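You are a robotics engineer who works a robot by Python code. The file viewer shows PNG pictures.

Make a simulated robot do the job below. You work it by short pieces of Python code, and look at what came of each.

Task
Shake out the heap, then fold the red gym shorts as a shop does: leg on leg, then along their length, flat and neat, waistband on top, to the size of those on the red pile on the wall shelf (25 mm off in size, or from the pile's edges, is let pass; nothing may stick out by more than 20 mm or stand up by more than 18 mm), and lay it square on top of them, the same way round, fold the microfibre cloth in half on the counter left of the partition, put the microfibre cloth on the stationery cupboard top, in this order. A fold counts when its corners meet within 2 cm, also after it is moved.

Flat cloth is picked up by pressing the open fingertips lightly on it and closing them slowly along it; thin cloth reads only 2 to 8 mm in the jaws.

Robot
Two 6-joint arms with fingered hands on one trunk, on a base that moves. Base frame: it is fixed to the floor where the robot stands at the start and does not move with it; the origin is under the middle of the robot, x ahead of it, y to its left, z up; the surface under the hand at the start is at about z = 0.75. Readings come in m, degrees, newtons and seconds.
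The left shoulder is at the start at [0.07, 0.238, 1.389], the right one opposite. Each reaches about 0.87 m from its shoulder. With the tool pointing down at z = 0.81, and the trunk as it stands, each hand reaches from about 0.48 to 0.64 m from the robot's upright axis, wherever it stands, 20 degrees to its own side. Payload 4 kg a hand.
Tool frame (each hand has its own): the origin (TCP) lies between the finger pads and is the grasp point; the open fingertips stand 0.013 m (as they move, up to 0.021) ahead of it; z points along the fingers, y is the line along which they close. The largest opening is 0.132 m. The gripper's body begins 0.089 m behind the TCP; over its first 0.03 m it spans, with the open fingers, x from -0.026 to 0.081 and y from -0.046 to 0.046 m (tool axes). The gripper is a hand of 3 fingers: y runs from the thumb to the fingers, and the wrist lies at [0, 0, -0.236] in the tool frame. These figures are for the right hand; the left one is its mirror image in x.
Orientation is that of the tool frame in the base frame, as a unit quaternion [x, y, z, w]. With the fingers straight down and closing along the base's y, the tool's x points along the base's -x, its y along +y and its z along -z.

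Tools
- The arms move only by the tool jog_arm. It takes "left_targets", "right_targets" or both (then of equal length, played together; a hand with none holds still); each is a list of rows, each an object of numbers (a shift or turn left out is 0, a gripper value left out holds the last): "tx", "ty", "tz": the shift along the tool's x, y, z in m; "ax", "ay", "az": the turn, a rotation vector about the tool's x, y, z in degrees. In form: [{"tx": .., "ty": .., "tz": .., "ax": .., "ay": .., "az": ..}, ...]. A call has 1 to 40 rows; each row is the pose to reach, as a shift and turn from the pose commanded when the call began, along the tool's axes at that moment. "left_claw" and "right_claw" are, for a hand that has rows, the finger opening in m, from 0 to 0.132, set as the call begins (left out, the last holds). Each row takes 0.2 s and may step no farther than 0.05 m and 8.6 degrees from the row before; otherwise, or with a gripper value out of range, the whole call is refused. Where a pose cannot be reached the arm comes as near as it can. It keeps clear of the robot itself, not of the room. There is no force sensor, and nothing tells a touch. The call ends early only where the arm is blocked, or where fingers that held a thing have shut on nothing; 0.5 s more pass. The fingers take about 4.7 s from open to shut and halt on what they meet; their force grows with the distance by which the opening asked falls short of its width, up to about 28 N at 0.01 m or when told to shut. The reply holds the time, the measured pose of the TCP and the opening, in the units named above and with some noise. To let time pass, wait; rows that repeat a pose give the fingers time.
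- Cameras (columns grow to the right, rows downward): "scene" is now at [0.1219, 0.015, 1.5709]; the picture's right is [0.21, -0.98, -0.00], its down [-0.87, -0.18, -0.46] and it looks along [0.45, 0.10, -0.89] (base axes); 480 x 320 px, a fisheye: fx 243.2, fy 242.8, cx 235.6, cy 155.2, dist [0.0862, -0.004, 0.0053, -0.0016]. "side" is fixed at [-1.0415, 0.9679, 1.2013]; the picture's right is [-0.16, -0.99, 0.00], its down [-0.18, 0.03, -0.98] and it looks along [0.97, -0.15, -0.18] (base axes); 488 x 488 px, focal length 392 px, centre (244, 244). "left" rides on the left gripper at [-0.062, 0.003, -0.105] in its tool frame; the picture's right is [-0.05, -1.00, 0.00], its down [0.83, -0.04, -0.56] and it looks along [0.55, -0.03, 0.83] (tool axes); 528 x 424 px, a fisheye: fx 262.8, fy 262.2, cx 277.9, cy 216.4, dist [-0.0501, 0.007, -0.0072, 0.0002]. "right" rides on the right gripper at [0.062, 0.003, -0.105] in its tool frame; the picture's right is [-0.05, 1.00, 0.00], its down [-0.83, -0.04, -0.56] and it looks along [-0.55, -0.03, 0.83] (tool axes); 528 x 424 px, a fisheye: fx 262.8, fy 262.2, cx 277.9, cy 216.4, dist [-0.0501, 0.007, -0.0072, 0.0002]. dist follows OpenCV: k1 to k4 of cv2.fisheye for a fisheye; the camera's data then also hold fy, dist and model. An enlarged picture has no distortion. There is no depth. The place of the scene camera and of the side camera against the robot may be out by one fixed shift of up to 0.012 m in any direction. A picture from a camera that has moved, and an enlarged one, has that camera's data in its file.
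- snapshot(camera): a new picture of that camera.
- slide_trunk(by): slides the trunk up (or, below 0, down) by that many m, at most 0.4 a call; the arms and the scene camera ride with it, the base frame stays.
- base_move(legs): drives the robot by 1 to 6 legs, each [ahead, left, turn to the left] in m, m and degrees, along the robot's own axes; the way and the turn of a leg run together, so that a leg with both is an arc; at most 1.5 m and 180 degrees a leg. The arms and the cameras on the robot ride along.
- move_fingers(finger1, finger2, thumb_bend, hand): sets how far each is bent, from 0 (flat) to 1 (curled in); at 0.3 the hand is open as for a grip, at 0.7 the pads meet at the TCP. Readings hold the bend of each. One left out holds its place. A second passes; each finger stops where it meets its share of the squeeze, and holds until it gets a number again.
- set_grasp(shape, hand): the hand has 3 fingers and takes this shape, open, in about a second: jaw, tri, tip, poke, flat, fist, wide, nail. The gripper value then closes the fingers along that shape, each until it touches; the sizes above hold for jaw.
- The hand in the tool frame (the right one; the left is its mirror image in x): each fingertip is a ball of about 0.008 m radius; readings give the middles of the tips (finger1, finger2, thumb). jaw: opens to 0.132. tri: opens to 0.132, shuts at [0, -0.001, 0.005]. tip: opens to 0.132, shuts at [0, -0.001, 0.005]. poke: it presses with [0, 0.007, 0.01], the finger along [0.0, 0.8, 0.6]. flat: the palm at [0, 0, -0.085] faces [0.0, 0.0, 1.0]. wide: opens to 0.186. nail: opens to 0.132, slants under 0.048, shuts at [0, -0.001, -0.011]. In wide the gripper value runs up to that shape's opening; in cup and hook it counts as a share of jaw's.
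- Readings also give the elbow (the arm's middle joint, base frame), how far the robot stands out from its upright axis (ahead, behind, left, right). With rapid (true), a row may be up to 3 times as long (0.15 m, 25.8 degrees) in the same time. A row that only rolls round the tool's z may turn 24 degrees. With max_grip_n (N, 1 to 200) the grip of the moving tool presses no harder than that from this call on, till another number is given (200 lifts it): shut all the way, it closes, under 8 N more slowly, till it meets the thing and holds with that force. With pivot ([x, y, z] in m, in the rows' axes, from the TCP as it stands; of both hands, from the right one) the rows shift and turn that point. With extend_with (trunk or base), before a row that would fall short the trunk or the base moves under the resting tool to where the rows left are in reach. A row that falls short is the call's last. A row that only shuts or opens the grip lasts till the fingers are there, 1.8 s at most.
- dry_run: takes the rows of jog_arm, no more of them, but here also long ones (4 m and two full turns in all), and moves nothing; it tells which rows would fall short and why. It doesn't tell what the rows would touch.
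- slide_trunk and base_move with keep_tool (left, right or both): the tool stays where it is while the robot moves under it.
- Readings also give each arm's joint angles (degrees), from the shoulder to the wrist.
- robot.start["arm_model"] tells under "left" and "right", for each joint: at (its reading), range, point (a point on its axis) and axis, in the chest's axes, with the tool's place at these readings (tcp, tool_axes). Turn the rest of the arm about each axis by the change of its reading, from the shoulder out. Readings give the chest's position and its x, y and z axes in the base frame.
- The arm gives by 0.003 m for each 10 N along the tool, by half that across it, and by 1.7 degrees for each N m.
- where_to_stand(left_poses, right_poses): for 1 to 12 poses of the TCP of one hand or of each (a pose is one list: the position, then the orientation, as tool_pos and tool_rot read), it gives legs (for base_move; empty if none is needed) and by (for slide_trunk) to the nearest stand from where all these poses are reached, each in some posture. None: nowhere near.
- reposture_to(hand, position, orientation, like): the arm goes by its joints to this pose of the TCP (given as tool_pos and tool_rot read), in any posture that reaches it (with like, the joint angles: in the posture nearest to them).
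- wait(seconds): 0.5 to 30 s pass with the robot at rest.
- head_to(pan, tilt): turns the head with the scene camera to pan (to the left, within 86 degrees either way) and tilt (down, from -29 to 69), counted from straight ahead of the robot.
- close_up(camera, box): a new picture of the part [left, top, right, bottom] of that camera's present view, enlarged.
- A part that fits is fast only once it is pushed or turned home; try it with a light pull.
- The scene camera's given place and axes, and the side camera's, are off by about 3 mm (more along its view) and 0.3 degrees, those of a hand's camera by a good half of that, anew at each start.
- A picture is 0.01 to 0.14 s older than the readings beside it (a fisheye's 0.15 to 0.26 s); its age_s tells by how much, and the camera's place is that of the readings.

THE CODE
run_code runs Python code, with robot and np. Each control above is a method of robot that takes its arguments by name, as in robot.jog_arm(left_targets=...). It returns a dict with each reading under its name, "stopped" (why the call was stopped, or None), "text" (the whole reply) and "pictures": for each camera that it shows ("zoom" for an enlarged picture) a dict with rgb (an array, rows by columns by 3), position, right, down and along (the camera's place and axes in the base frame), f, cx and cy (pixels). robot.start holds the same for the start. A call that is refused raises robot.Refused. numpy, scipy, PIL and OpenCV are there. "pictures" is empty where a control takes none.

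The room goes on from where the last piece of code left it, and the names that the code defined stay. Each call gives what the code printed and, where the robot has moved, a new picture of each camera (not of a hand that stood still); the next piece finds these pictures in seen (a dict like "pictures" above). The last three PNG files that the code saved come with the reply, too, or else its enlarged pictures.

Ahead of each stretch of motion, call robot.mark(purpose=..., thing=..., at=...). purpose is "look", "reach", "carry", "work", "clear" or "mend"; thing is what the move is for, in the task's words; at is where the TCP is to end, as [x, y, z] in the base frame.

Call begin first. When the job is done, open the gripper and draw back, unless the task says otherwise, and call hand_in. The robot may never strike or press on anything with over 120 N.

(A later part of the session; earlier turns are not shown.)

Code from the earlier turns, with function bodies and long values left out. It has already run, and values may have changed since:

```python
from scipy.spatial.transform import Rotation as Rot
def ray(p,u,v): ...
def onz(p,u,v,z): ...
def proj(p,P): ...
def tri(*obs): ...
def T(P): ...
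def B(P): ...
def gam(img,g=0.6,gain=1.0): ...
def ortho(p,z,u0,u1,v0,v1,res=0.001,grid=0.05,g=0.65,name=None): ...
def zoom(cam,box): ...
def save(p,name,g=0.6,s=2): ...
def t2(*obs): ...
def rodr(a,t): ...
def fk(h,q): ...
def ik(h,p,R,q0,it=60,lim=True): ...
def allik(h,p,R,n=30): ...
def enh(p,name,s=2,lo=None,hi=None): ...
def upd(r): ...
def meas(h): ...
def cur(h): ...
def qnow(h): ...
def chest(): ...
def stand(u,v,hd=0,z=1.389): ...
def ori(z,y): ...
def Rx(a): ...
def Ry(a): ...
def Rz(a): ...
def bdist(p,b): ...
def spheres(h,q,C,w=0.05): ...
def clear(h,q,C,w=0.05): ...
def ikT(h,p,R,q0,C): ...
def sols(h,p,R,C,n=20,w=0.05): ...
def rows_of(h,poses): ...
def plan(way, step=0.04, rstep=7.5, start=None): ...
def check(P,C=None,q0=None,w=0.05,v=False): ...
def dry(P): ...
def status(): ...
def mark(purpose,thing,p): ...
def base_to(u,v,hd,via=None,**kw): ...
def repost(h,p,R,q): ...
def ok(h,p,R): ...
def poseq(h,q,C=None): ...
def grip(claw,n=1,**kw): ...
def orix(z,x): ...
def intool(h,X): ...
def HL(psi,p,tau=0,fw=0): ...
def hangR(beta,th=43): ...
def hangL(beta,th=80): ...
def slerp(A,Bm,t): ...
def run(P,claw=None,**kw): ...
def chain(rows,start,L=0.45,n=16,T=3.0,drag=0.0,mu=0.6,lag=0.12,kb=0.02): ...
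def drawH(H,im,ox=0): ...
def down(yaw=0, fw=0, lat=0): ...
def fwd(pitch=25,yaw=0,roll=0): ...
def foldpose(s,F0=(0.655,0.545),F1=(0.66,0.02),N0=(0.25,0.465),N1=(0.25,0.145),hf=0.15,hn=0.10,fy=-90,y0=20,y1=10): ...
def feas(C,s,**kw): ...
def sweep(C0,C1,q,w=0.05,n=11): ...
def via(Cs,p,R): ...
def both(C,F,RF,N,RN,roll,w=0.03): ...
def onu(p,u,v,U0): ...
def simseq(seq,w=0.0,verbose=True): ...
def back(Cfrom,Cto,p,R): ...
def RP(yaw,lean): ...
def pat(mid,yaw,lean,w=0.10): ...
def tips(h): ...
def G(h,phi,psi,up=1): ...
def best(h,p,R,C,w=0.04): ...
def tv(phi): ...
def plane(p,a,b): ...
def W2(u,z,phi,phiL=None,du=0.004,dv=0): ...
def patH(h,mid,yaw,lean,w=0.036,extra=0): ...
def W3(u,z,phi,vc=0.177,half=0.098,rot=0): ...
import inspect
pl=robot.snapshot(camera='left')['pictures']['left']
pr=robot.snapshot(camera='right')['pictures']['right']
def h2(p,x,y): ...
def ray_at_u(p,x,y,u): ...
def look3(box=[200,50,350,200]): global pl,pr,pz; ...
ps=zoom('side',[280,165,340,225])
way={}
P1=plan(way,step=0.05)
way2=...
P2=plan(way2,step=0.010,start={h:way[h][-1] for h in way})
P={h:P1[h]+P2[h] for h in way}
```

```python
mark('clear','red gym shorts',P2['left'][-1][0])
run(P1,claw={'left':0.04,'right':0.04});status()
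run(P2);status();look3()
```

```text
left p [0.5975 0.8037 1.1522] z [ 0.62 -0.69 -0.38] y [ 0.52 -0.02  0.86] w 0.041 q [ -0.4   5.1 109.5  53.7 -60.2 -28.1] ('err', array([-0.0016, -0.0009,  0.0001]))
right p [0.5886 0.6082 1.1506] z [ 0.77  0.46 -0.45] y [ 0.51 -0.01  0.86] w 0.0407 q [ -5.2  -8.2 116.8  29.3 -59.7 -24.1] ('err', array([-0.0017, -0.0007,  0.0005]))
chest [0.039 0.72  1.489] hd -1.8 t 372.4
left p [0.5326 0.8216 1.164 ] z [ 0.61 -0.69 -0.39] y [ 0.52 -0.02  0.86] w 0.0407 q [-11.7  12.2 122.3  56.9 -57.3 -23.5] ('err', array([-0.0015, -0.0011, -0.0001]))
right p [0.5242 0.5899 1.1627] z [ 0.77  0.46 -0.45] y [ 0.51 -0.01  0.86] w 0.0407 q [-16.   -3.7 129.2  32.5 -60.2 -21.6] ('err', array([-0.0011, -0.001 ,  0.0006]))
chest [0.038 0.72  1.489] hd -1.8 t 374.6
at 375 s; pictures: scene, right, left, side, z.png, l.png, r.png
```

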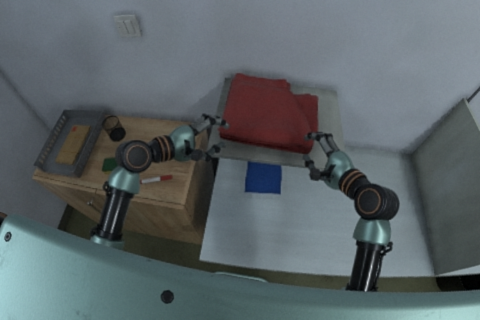

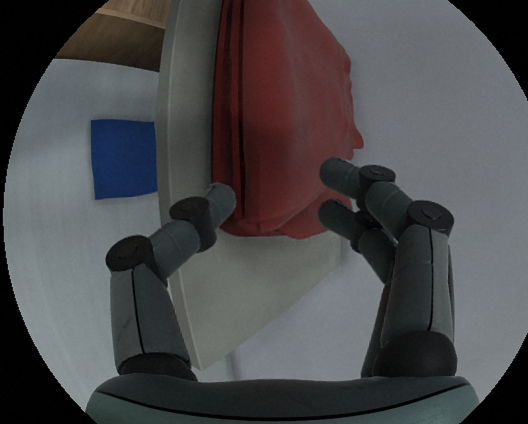

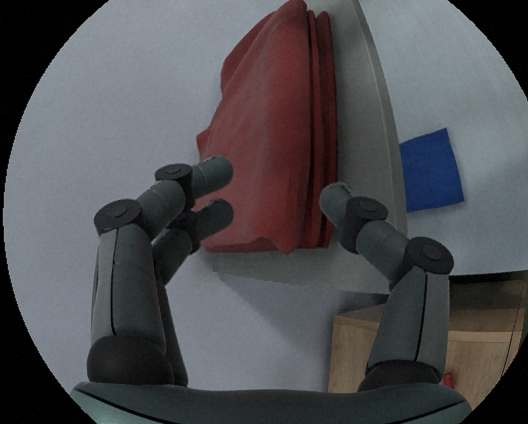

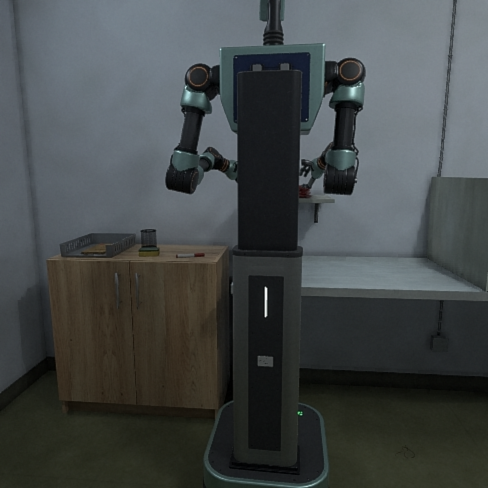

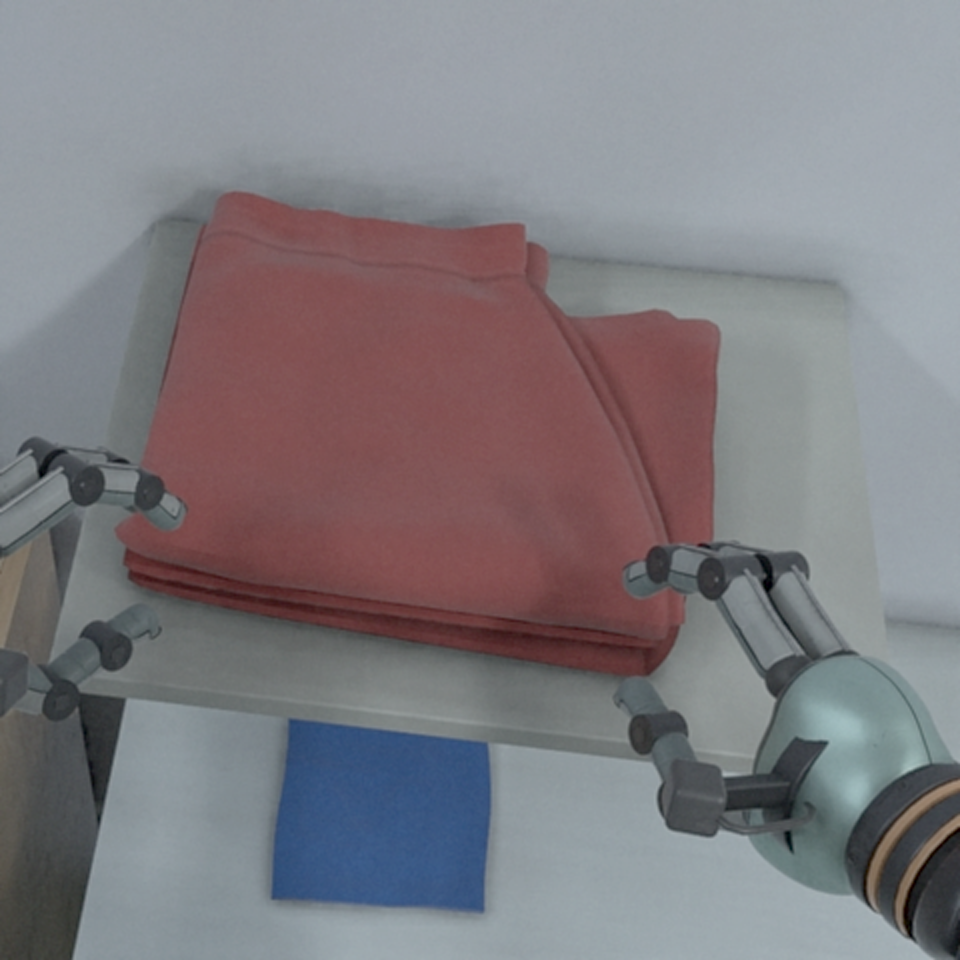

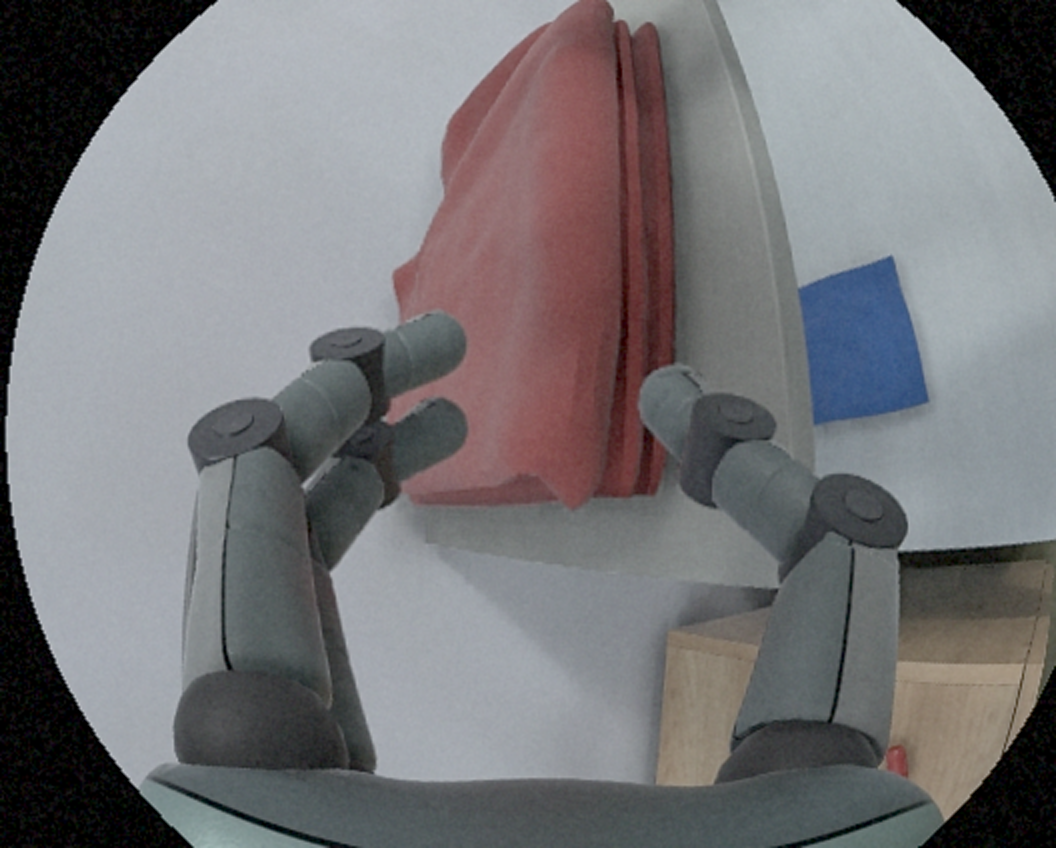

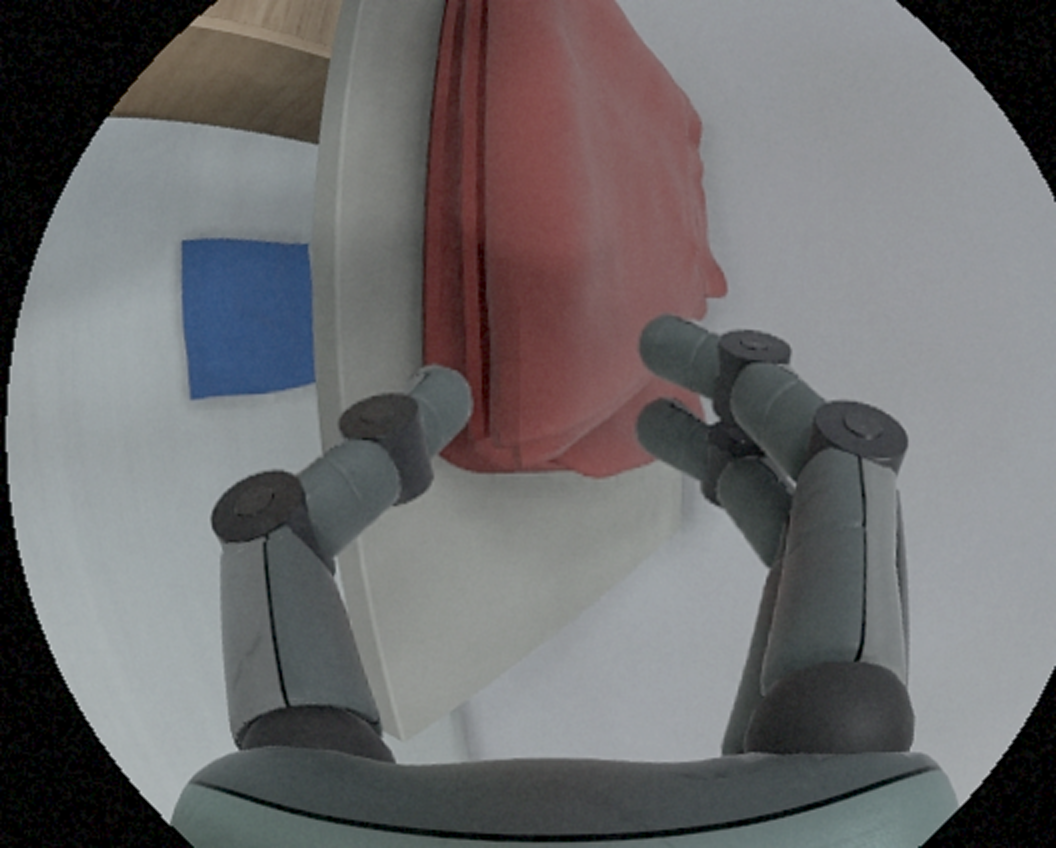

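```python
ps=zoom('side',[285,170,325,210]);save(ps,'s.png',s=2)
zl=zoom('left',[130,0,400,270]);save(zl,'l.png',s=2)
zr=zoom('right',[160,0,430,270]);save(zr,'r.png',s=2)
print(zl['rgb'].shape,zl['f'],ps['f'],ps['rgb'].shape)
```

```text
(528, 528, 3) 299.4 4780.0 (488, 488, 3)
at 375 s; pictures: s.png, l.png, r.png
```

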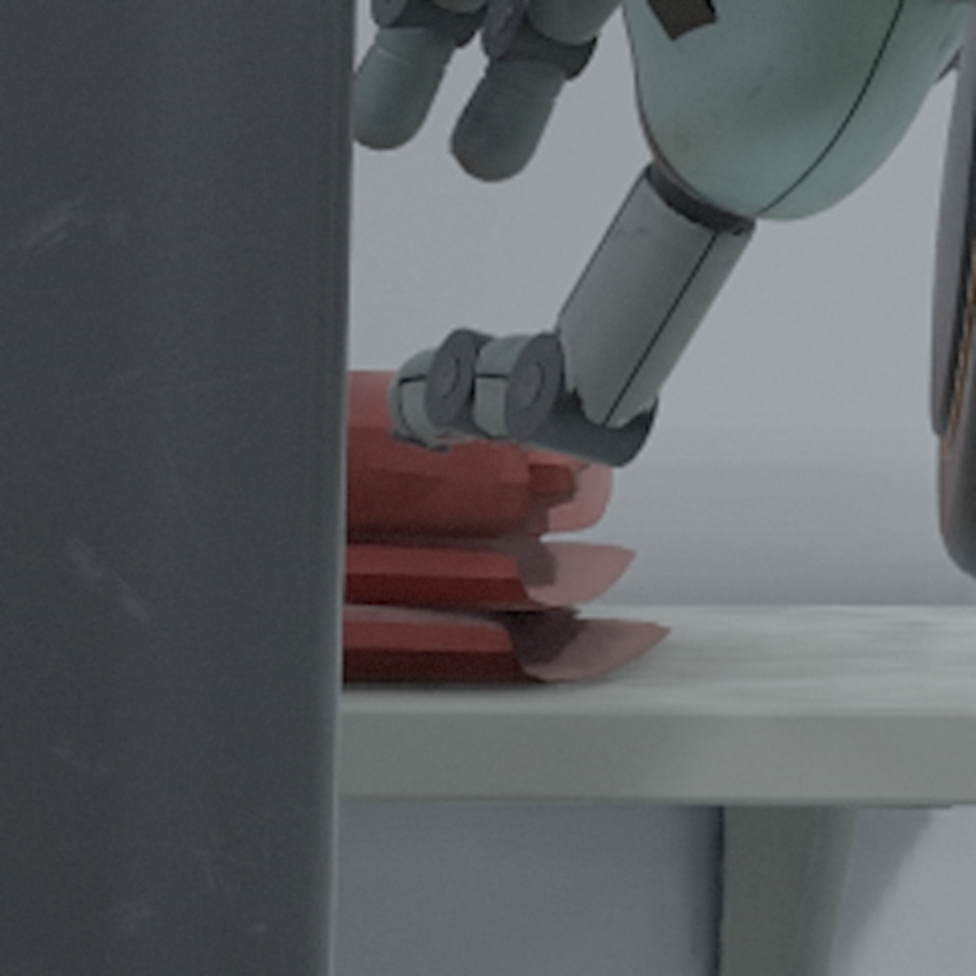

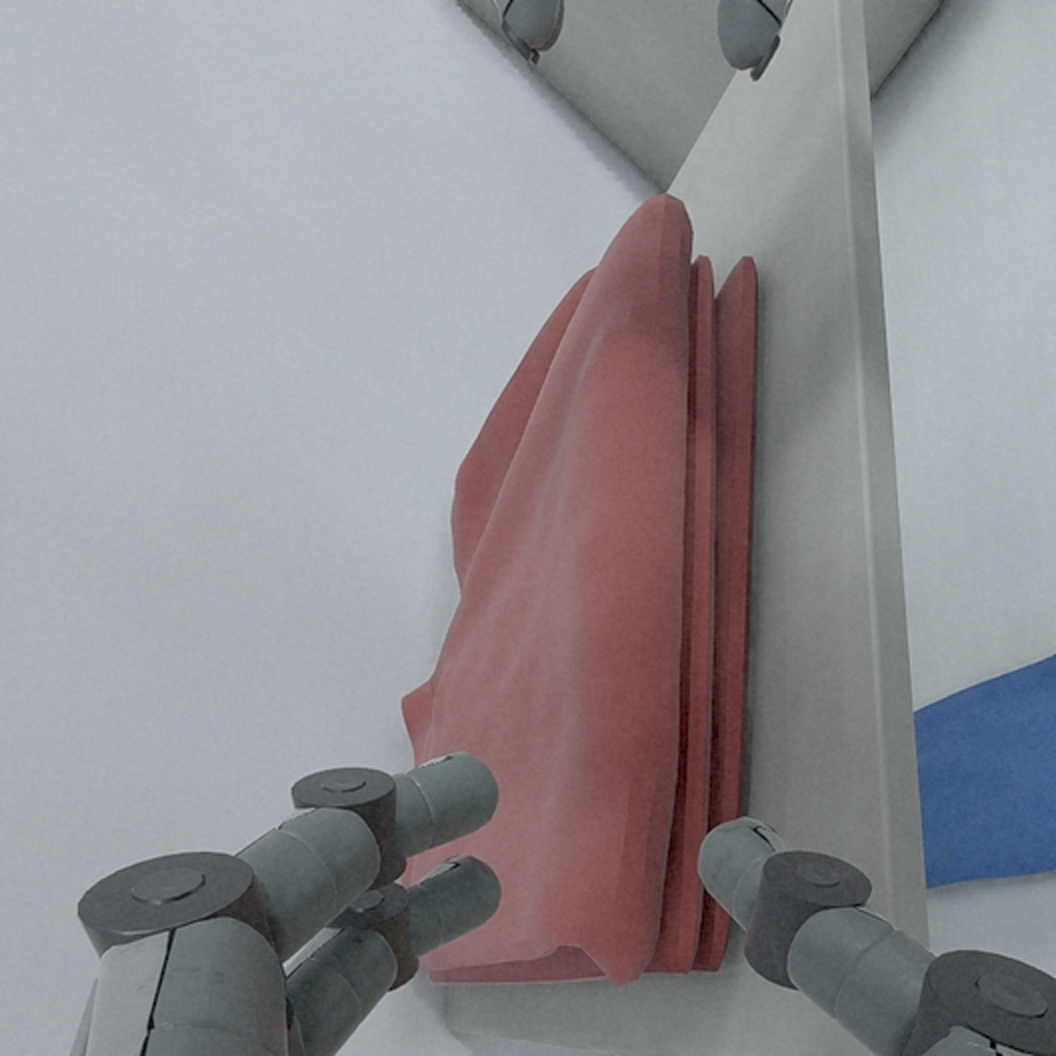

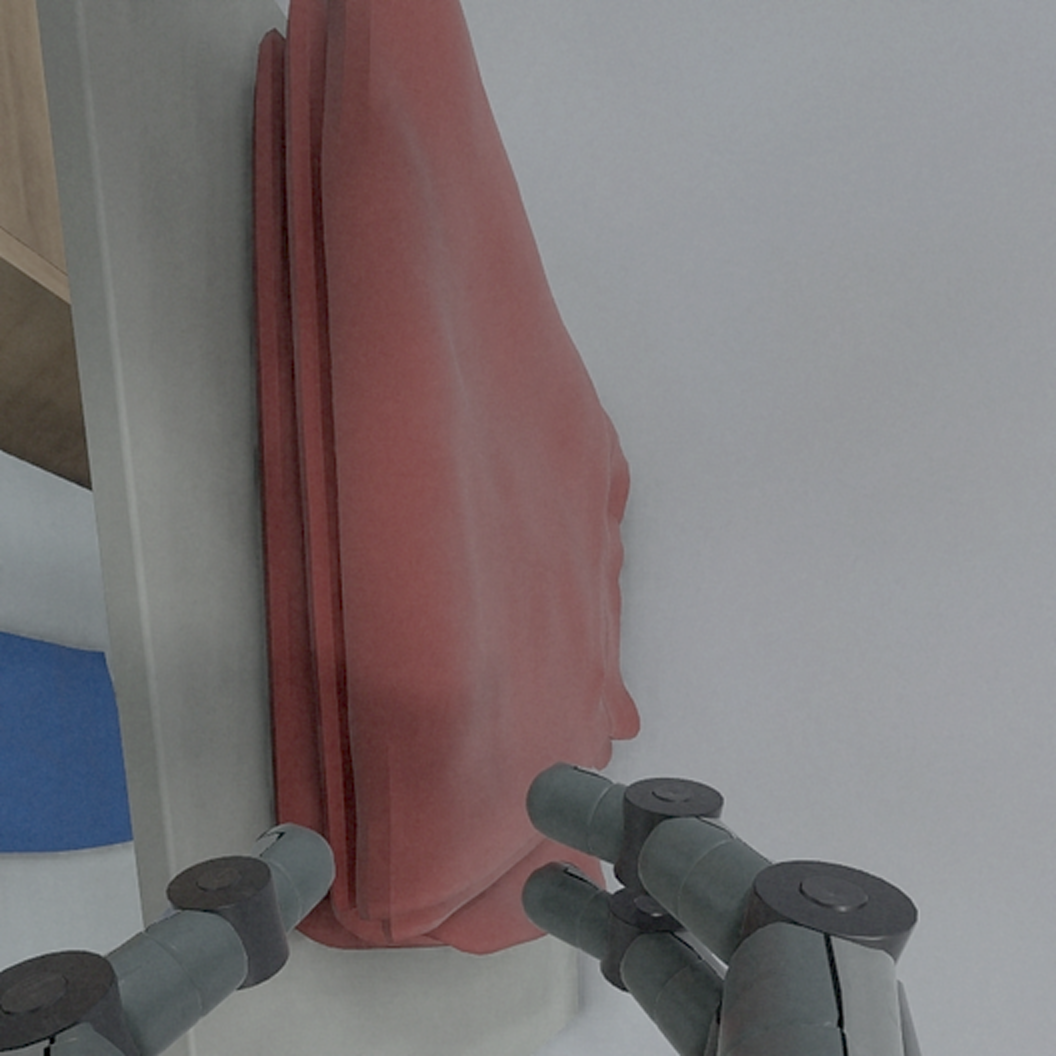

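```python
print('waistR',t2(h2(pz,525,224),h2(zl,401,700),h2(zr,639,732)))
print('waistL',t2(h2(pz,236,192),h2(zr,629,475)))
print('hembump',t2(h2(pz,660,311),h2(zl,456,480)))
print('hemcorner',t2(h2(pz,718,325),h2(ps,612,475)))
print('apexL',t2(h2(pz,116,532),h2(zl,625,985)))
print('apexR',t2(h2(pz,683,622),h2(ps,574,480)))
for n,(x,y,u) in dict(looptop=(360,372,0.59),piletop=(400,543,0.565),shelf=(400,712,0.52),shelfback=(800,604,0.862),pile2=(400,610,0.56)).items():
    print(n,np.round(ray_at_u(ps,x/2,y/2,u),4))
im=ortho(pz,1.124,0.52,0.88,0.50,0.88,res=0.0004,grid=0.02,name='o.png')
```

```text
waistR (array([0.8194, 0.6517, 1.1397]), [0.0036, 0.0029, 0.0017])
waistL (array([0.8318, 0.8131, 1.1322]), [0.0011, 0.0011])
hembump (array([0.7285, 0.5743, 1.1518]), [0.0128, 0.0128])
hemcorner (array([0.7771, 0.5361, 1.1173]), [0.0009, 0.0009])
apexL (array([0.5878, 0.8425, 1.1182]), [0.0016, 0.0016])
apexR (array([0.5676, 0.5606, 1.1243]), [0.0038, 0.0038])
looptop [0.59   0.5959 1.1443]
piletop [0.565  0.5888 1.1135]
shelf [0.52   0.5902 1.0851]
shelfback [0.862  0.4882 1.0865]
pile2 [0.56   0.5888 1.1014]
at 375 s; pictures: o.png
```

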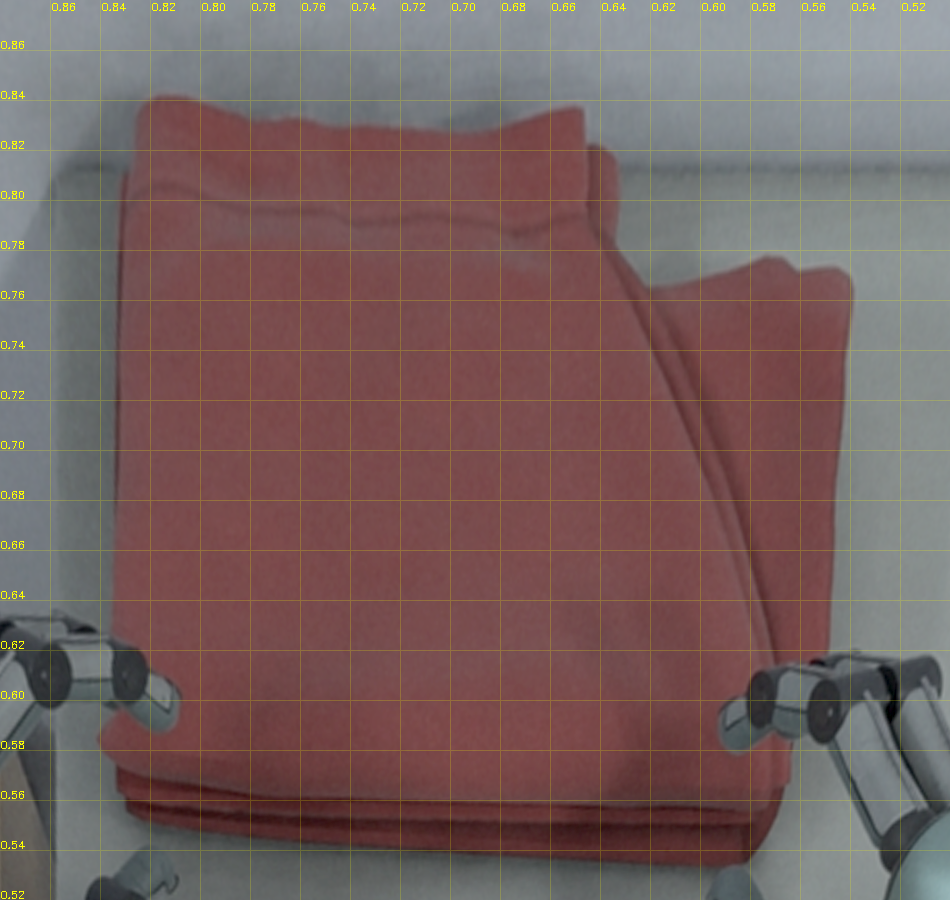

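```python
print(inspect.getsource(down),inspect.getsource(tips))
W=0.014
def pat(h,u,v,z,lean,extra=0,yaw=-2): return patH(h,(u,v,z),yaw,lean,w=W,extra=extra)
p,R=pat('left',0.6,0.8,1.13,40);print(np.round(R,2))
s=1
for h in ('left','right'):
    p,R=pat(h,0.6,0.8,1.13,42);sx=1 if h=='right' else -1
    for nm,t in dict(f1=[0.012*sx,0.008+W/2,0.005],f2=[-0.012*sx,0.008+W/2,0.005],th=[0,-0.009-W/2,0.004]).items(): print(h,nm,np.round(p+R@t,4))
C=chest()
for h,u,v in [('left',0.606,0.822),('left',0.60,0.775),('left',0.597,0.728),('right',0.595,0.682),('right',0.594,0.635),('right',0.594,0.588),('left',0.80,0.81),('right',0.795,0.66),('right',0.73,0.57)]:
    for lean in (25,35,45,55):
        p,R=pat(h,u,v,1.128,lean)
        q,e=ikT(h,p,R,qnow(h),C);print(h,u,v,lean,np.round(q),round(e,4),clear(h,q,C,W))
```

```text
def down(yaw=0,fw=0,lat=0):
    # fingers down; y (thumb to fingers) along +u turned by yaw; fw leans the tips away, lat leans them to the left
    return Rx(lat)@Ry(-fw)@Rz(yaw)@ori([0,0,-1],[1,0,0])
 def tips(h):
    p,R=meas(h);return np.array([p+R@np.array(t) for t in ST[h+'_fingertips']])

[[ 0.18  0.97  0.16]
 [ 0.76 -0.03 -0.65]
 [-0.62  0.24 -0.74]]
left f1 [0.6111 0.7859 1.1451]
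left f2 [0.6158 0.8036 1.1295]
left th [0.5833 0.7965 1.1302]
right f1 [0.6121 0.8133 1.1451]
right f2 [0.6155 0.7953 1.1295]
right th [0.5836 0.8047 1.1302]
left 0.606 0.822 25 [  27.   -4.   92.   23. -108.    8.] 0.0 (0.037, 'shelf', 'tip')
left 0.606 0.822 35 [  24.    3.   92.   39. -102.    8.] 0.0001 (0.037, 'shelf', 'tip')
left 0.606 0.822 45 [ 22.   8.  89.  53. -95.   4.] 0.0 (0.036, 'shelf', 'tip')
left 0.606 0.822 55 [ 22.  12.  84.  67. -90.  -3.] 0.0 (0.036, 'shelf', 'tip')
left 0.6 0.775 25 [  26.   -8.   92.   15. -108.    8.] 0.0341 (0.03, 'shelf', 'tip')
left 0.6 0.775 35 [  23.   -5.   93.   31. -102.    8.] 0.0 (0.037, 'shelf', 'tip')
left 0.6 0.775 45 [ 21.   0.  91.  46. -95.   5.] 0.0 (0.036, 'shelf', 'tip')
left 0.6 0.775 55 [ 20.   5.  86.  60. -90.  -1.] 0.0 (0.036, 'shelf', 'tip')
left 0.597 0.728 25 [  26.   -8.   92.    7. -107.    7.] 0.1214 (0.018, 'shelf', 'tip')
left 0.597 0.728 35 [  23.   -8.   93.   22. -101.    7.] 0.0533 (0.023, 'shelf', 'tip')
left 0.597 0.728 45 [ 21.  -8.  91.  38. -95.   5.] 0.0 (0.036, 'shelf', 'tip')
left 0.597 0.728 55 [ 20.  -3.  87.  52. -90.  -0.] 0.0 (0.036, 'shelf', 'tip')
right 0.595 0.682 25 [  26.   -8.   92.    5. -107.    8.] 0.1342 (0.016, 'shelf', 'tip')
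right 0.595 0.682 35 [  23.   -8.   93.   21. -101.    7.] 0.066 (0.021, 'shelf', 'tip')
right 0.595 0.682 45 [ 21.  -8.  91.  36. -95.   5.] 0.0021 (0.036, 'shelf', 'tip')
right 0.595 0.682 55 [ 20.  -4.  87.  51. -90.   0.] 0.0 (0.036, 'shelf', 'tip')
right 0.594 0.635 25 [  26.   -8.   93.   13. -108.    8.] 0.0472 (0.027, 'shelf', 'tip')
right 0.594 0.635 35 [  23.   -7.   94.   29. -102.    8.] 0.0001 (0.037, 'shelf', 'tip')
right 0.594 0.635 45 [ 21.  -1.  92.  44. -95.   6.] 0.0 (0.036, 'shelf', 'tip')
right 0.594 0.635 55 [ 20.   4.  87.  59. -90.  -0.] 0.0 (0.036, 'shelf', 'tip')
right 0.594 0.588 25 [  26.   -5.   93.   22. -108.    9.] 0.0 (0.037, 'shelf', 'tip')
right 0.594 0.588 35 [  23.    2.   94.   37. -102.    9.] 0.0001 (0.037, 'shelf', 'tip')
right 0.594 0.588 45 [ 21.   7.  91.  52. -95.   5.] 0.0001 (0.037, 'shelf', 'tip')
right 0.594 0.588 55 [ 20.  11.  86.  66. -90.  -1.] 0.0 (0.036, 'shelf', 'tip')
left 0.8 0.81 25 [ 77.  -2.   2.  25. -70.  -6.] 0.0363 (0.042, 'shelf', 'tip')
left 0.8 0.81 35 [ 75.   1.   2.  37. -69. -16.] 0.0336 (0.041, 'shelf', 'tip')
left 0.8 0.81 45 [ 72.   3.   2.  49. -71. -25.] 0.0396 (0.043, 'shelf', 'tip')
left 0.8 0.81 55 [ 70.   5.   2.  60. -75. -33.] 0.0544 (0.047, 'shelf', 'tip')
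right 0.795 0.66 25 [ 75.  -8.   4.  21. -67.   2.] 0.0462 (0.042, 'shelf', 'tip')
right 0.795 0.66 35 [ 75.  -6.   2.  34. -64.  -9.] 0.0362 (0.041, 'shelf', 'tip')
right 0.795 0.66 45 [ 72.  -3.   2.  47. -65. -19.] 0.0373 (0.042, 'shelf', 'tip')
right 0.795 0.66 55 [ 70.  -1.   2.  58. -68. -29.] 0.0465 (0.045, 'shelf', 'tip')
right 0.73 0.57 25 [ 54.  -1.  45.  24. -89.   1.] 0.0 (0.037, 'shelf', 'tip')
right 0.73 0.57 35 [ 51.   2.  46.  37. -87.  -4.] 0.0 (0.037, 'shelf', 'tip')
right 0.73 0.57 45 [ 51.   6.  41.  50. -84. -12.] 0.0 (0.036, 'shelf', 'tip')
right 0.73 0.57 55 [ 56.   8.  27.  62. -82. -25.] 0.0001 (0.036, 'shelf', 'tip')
at 375 s; pictures: none, as the robot has not moved
```

```python
def ufront(v): return np.interp(v,[0.58,0.70,0.80,0.83],[0.560,0.563,0.568,0.573])
LP=[dict(left=(0.820,40),right=(0.682,48)),dict(left=(0.775,43),right=(0.635,43)),dict(left=(0.730,48),right=(0.588,40))]
def lp(i,z):
    return {h:pat(h,ufront(v)+0.036,v,z,ln) for h,(v,ln) in LP[i].items()}
def midpose(a,b,t,dz=0,du=0):
    rv=Rot.from_matrix(a[1].T@b[1]).as_rotvec()
    return (a[0]+(b[0]-a[0])*t+np.array([du,0,dz]),a[1]@Rot.from_rotvec(rv*t).as_matrix())
top=lp(0,1.168);low=lp(0,1.1295);mid=lp(0,1.145)
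way={h:[midpose(cur(h),top[h],0.45,dz=0.028,du=-0.005),top[h],mid[h],low[h]] for h in top}
P=plan(way,step=[0.025,0.025,0.012,0.006],rstep=6)
check(P,w=0.02)
for h in P:
    print(h,[np.round((p+R@[0,-0.009-0.015,0.004])[[0,2]],3).tolist() for p,R in P[h]])
dry(P)
```

```text
left rows 14 ikerr 0.0002 maxdq 7 clear (0.037, 'shelf', 'tip', 13) qend [ 23.   5.  91.  46. -98.   7.]
right rows 14 ikerr 0.0002 maxdq 8 clear (0.037, 'shelf', 'tip', 13) qend [ 21.  -7.  90.  41. -93.   4.]
arm-arm 0.114
left [[0.529, 1.151], [0.534, 1.161], [0.539, 1.17], [0.544, 1.18], [0.552, 1.177], [0.559, 1.174], [0.567, 1.171], [0.575, 1.169], [0.583, 1.166], [0.583, 1.155], [0.583, 1.143], [0.583, 1.138], [0.583, 1.133], [0.583, 1.128]]
right [[0.521, 1.149], [0.526, 1.159], [0.531, 1.168], [0.536, 1.178], [0.543, 1.176], [0.551, 1.173], [0.559, 1.171], [0.566, 1.168], [0.574, 1.166], [0.574, 1.154], [0.574, 1.143], [0.574, 1.138], [0.574, 1.133], [0.574, 1.127]]
every row is in reach
left fingertips at the last pose, as now bent (base frame): [[0.811, 0.622, 1.148], [0.82, 0.638, 1.133], [0.761, 0.646, 1.127]]
right fingertips at the last pose, as now bent (base frame): [[0.774, 0.516, 1.15], [0.775, 0.499, 1.133], [0.722, 0.522, 1.126]]
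at 375 s; pictures: scene, side
```

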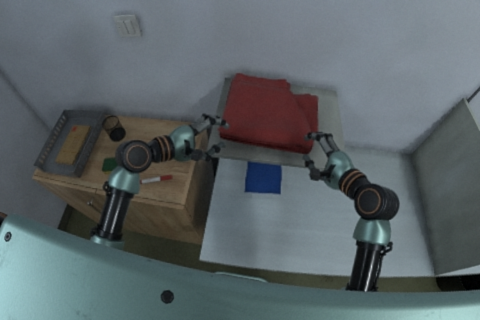

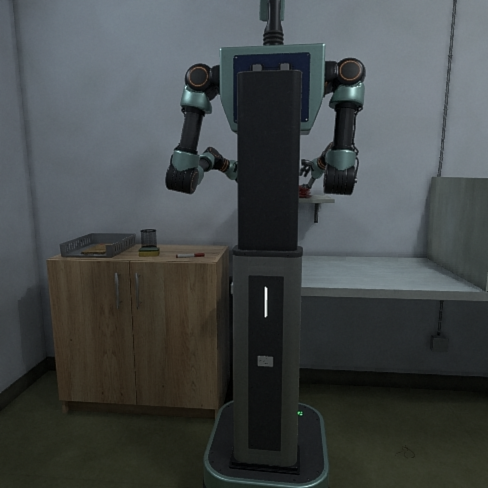

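```python
mark('work','red gym shorts',low['left'][0])
run(P,claw={'left':W,'right':W});status()
for h in P: print(h,np.round(tips(h),4))
look3()
```

```text
left p [0.6038 0.8174 1.1372] z [ 0.17 -0.65 -0.74] y [ 0.97 -0.03  0.25] w 0.0141 q [ 22.3   5.2  93.2  45.9 -98.2   7.6] ('err', array([-0.0017, -0.0009,  0.0006]))
right p [0.595  0.6822 1.1374] z [ 0.22  0.74 -0.64] y [ 0.96 -0.03  0.28] w 0.016 q [ 20.1  -7.   91.7  41.3 -93.5   3.9] ('err', array([-0.0015, -0.0006,  0.0007]))
chest [0.04  0.72  1.489] hd -1.8 t 377.7
left [[0.6163 0.8049 1.1448]
 [0.6208 0.8235 1.1299]
 [0.5897 0.8157 1.1297]]
right [[0.6082 0.6933 1.146 ]
 [0.6123 0.6776 1.1298]
 [0.5802 0.6858 1.1301]]
at 378 s; pictures: scene, right, left, side, z.png, l.png, r.png
```

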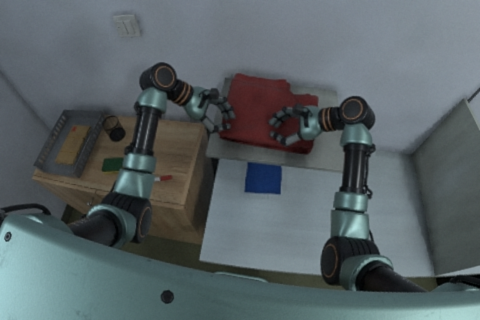

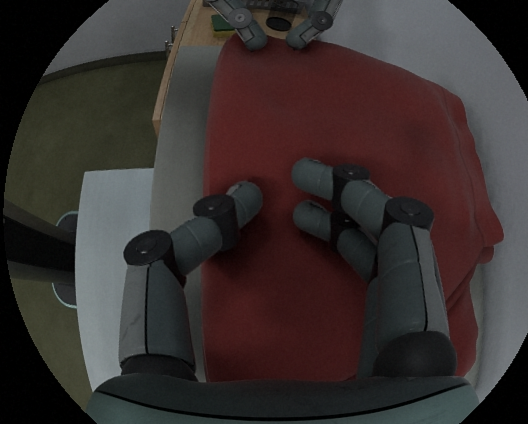

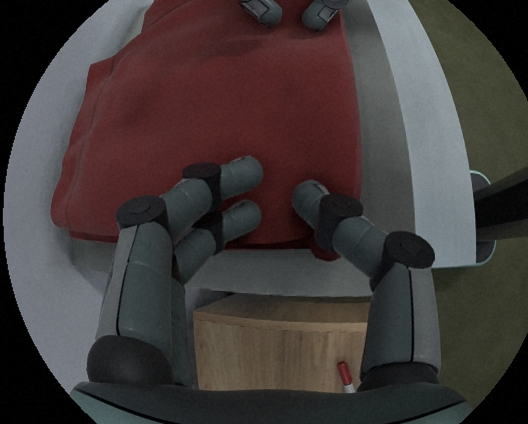

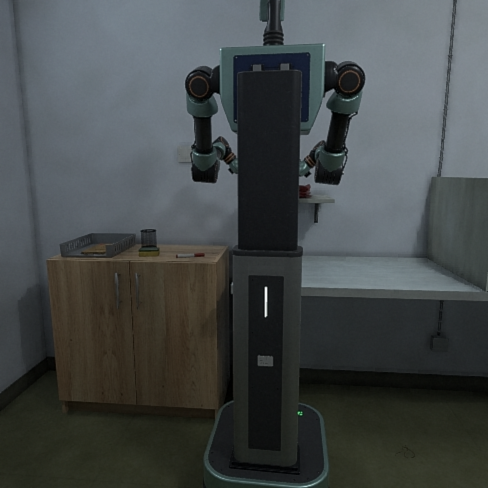

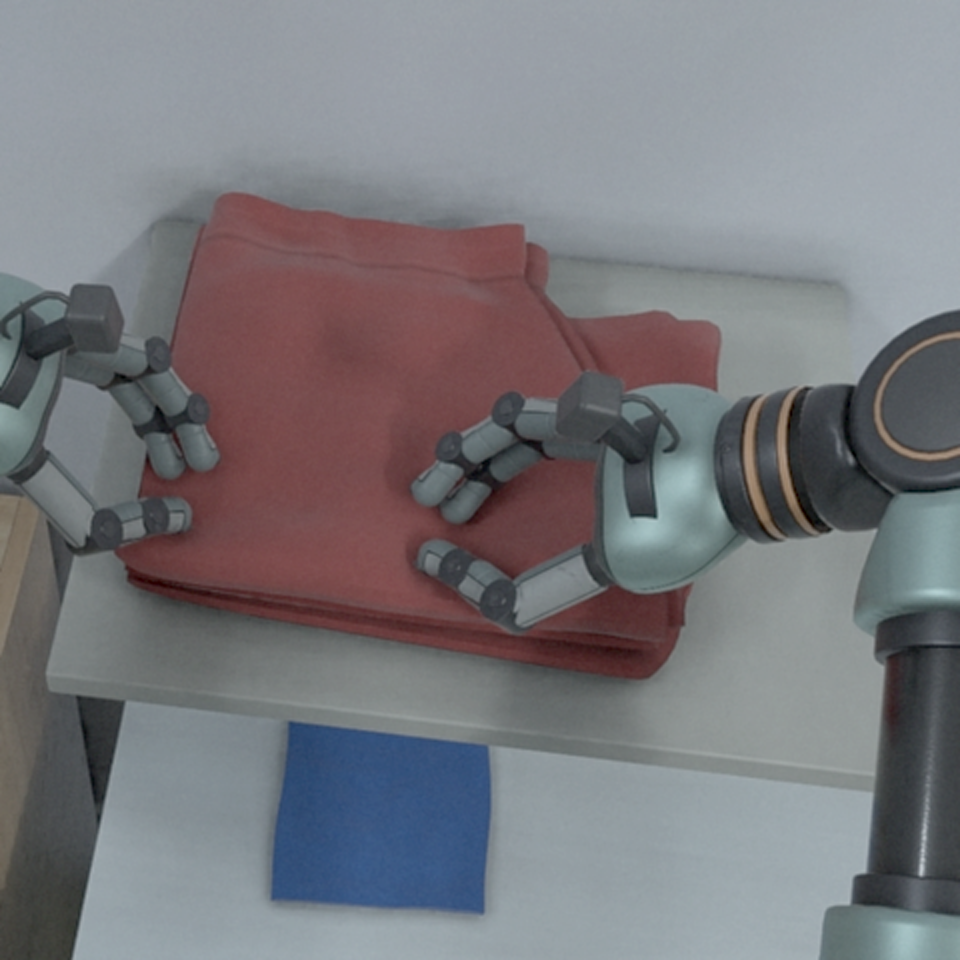

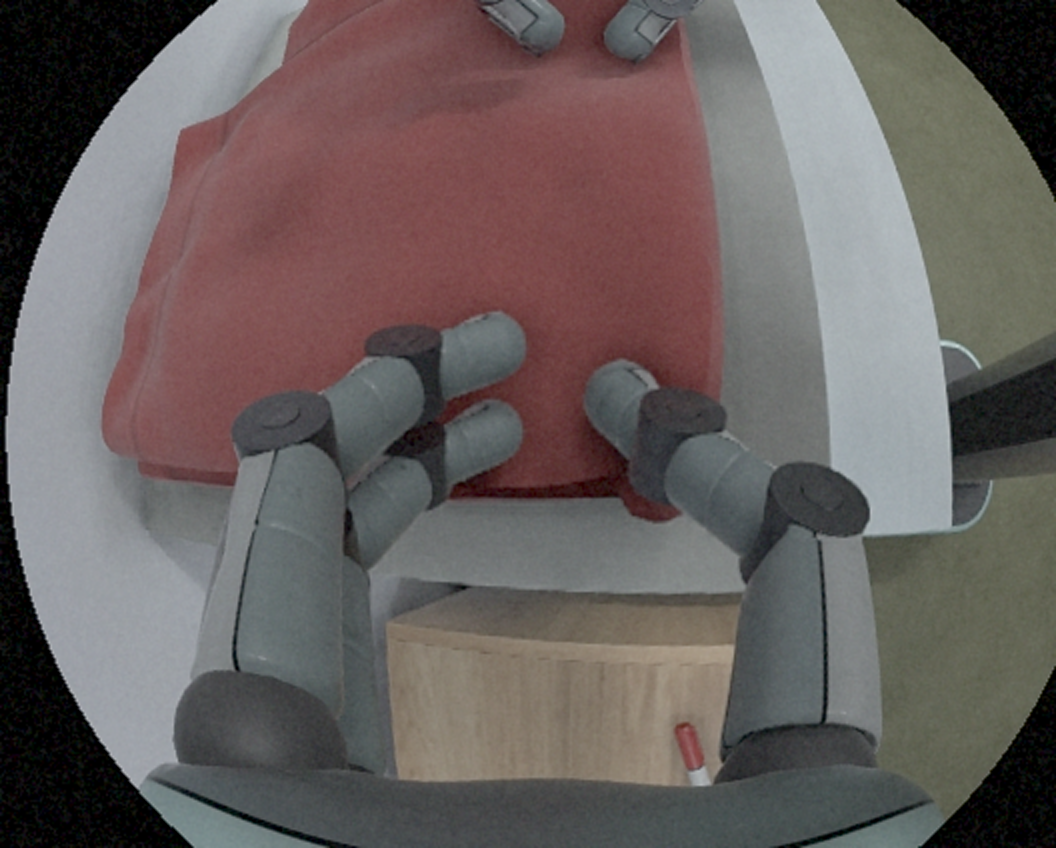

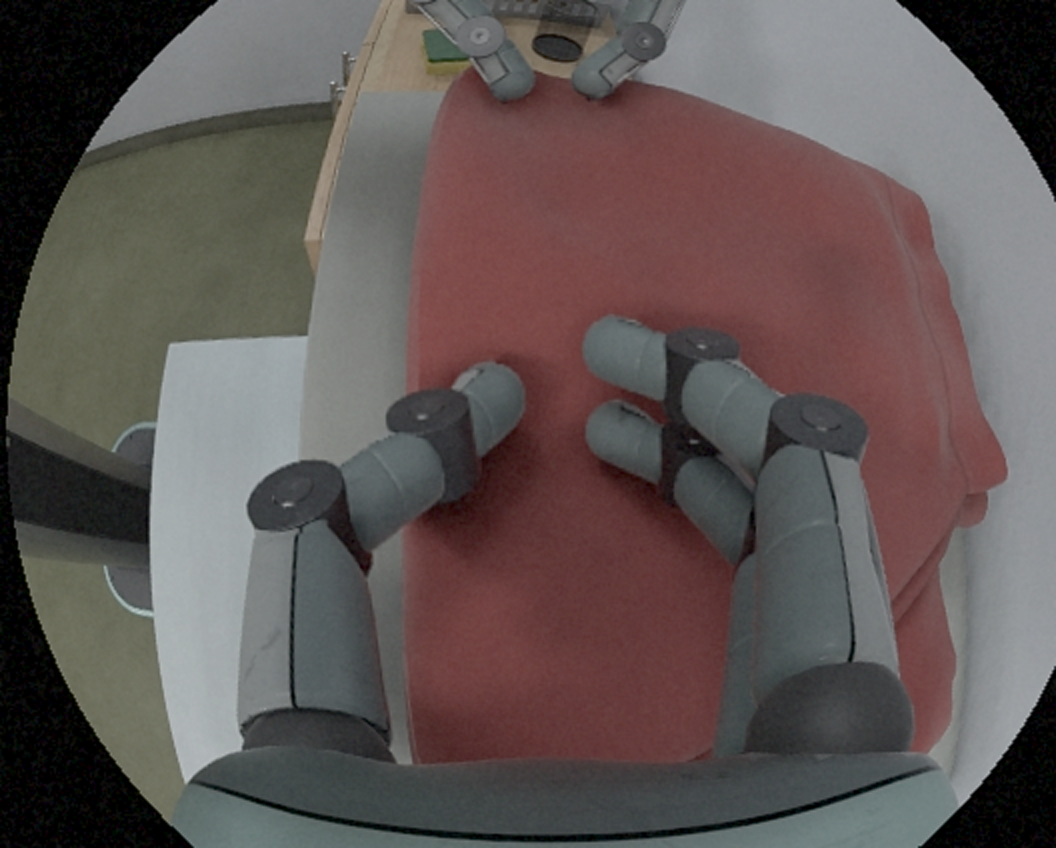

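```python
low=lp(0,1.1262)
run(plan({h:[low[h]] for h in low},step=0.003));status()
for h in P: print(h,np.round(tips(h),4))
```

```text
left p [0.6044 0.8177 1.1341] z [ 0.17 -0.65 -0.74] y [ 0.97 -0.03  0.25] w 0.0129 q [ 22.2   5.2  92.7  45.8 -97.9   7.2] ('err', array([-0.0011, -0.0007,  0.0008]))
right p [0.5956 0.6821 1.1346] z [ 0.22  0.74 -0.64] y [ 0.96 -0.03  0.28] w 0.0129 q [ 20.1  -6.9  91.2  41.3 -93.2   3.6] ('err', array([-0.0009, -0.0006,  0.0012]))
chest [0.04  0.72  1.489] hd -1.8 t 378.6
left [[0.6168 0.8052 1.1417]
 [0.6221 0.8218 1.126 ]
 [0.5902 0.8159 1.1266]]
right [[0.6088 0.6933 1.1432]
 [0.6129 0.6775 1.127 ]
 [0.5819 0.687  1.1267]]
at 379 s; pictures: scene, left, side
```

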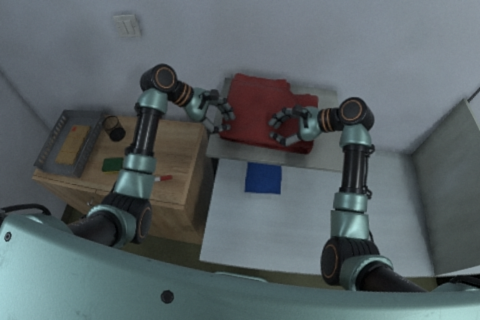

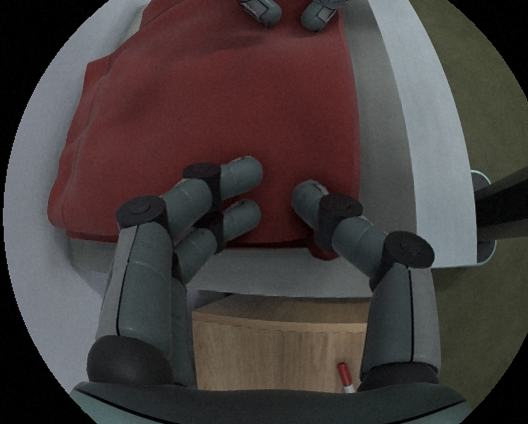

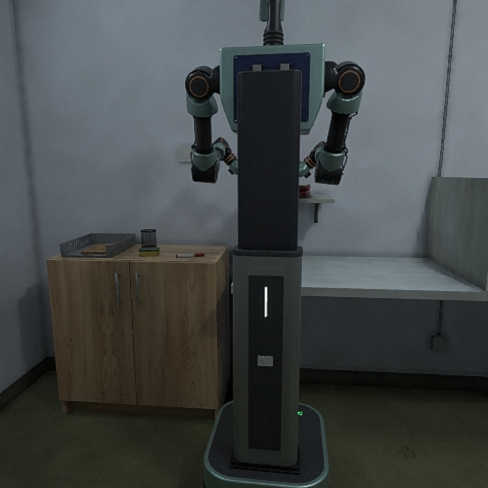

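```python
def hop(tgt,tgt_top,zup=0.028):
    way={}
    for h in tgt:
        p,R=cur(h)
        way[h]=[(p+np.array([0,0,zup]),R),tgt_top[h],(tgt[h][0]+np.array([0,0,0.010]),tgt[h][1]),tgt[h]]
    return plan(way,step=[0.015,0.025,0.012,0.005],rstep=6)
for i in (1,2):
    P=hop(lp(i,1.125),lp(i,1.158))
    check(P,w=W)
    mark('work','red gym shorts',P['left'][-1][0])
    run(P);status()
    for h in P: print(h,np.round(tips(h),4))
look3()
```

```text
left rows 8 ikerr 0.0002 maxdq 3 clear (0.033, 'shelf', 'tip', 7) qend [ 22.  -1.  91.  43. -96.   6.]
right rows 8 ikerr 0.0002 maxdq 3 clear (0.033, 'shelf', 'tip', 7) qend [ 21.  -2.  92.  41. -96.   6.]
arm-arm 0.114
left p [0.5997 0.7732 1.133 ] z [ 0.17 -0.69 -0.7 ] y [ 0.97 -0.03  0.26] w 0.0133 q [ 21.2  -0.9  92.7  42.6 -96.5   5.8] ('err', array([-0.0011, -0.0005,  0.0009]))
right p [0.5944 0.6355 1.1331] z [ 0.21  0.68 -0.7 ] y [ 0.97 -0.03  0.26] w 0.0148 q [ 20.8  -1.5  93.1  42.1 -96.3   6. ] ('err', array([-0.0011, -0.0009,  0.001 ]))
chest [0.04  0.72  1.489] hd -1.8 t 380.7
left [[0.6119 0.7609 1.1414]
 [0.6169 0.7782 1.1255]
 [0.5856 0.7713 1.1254]]
right [[0.6081 0.6471 1.1404]
 [0.6114 0.63   1.1255]
 [0.5806 0.6388 1.1266]]
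left rows 8 ikerr 0.0002 maxdq 3 clear (0.033, 'shelf', 'tip', 7) qend [ 21.  -6.  89.  43. -93.   3.]
right rows 8 ikerr 0.0002 maxdq 3 clear (0.033, 'shelf', 'tip', 7) qend [ 22.   4.  92.  45. -98.   7.]
arm-arm 0.116
left p [0.5975 0.7283 1.1331] z [ 0.17 -0.75 -0.64] y [ 0.96 -0.03  0.28] w 0.0137 q [ 20.2  -6.   91.1  41.9 -93.3   3.6] ('err', array([-0.001 , -0.0011,  0.0009]))
right p [0.5934 0.5884 1.1324] z [ 0.21  0.64 -0.74] y [ 0.97 -0.03  0.25] w 0.0141 q [ 21.2   4.9  93.8  45.5 -97.6   7.4] ('err', array([-0.0011, -0.0014,  0.0003]))
chest [0.04  0.719 1.489] hd -1.8 t 382.8
left [[0.6092 0.7165 1.1427]
 [0.6149 0.7324 1.1256]
 [0.5835 0.7261 1.1254]]
right [[0.6073 0.6001 1.1389]
 [0.6101 0.5822 1.1249]
 [0.579  0.5912 1.1251]]
at 383 s; pictures: scene, right, left, side, z.png, l.png, r.png
```

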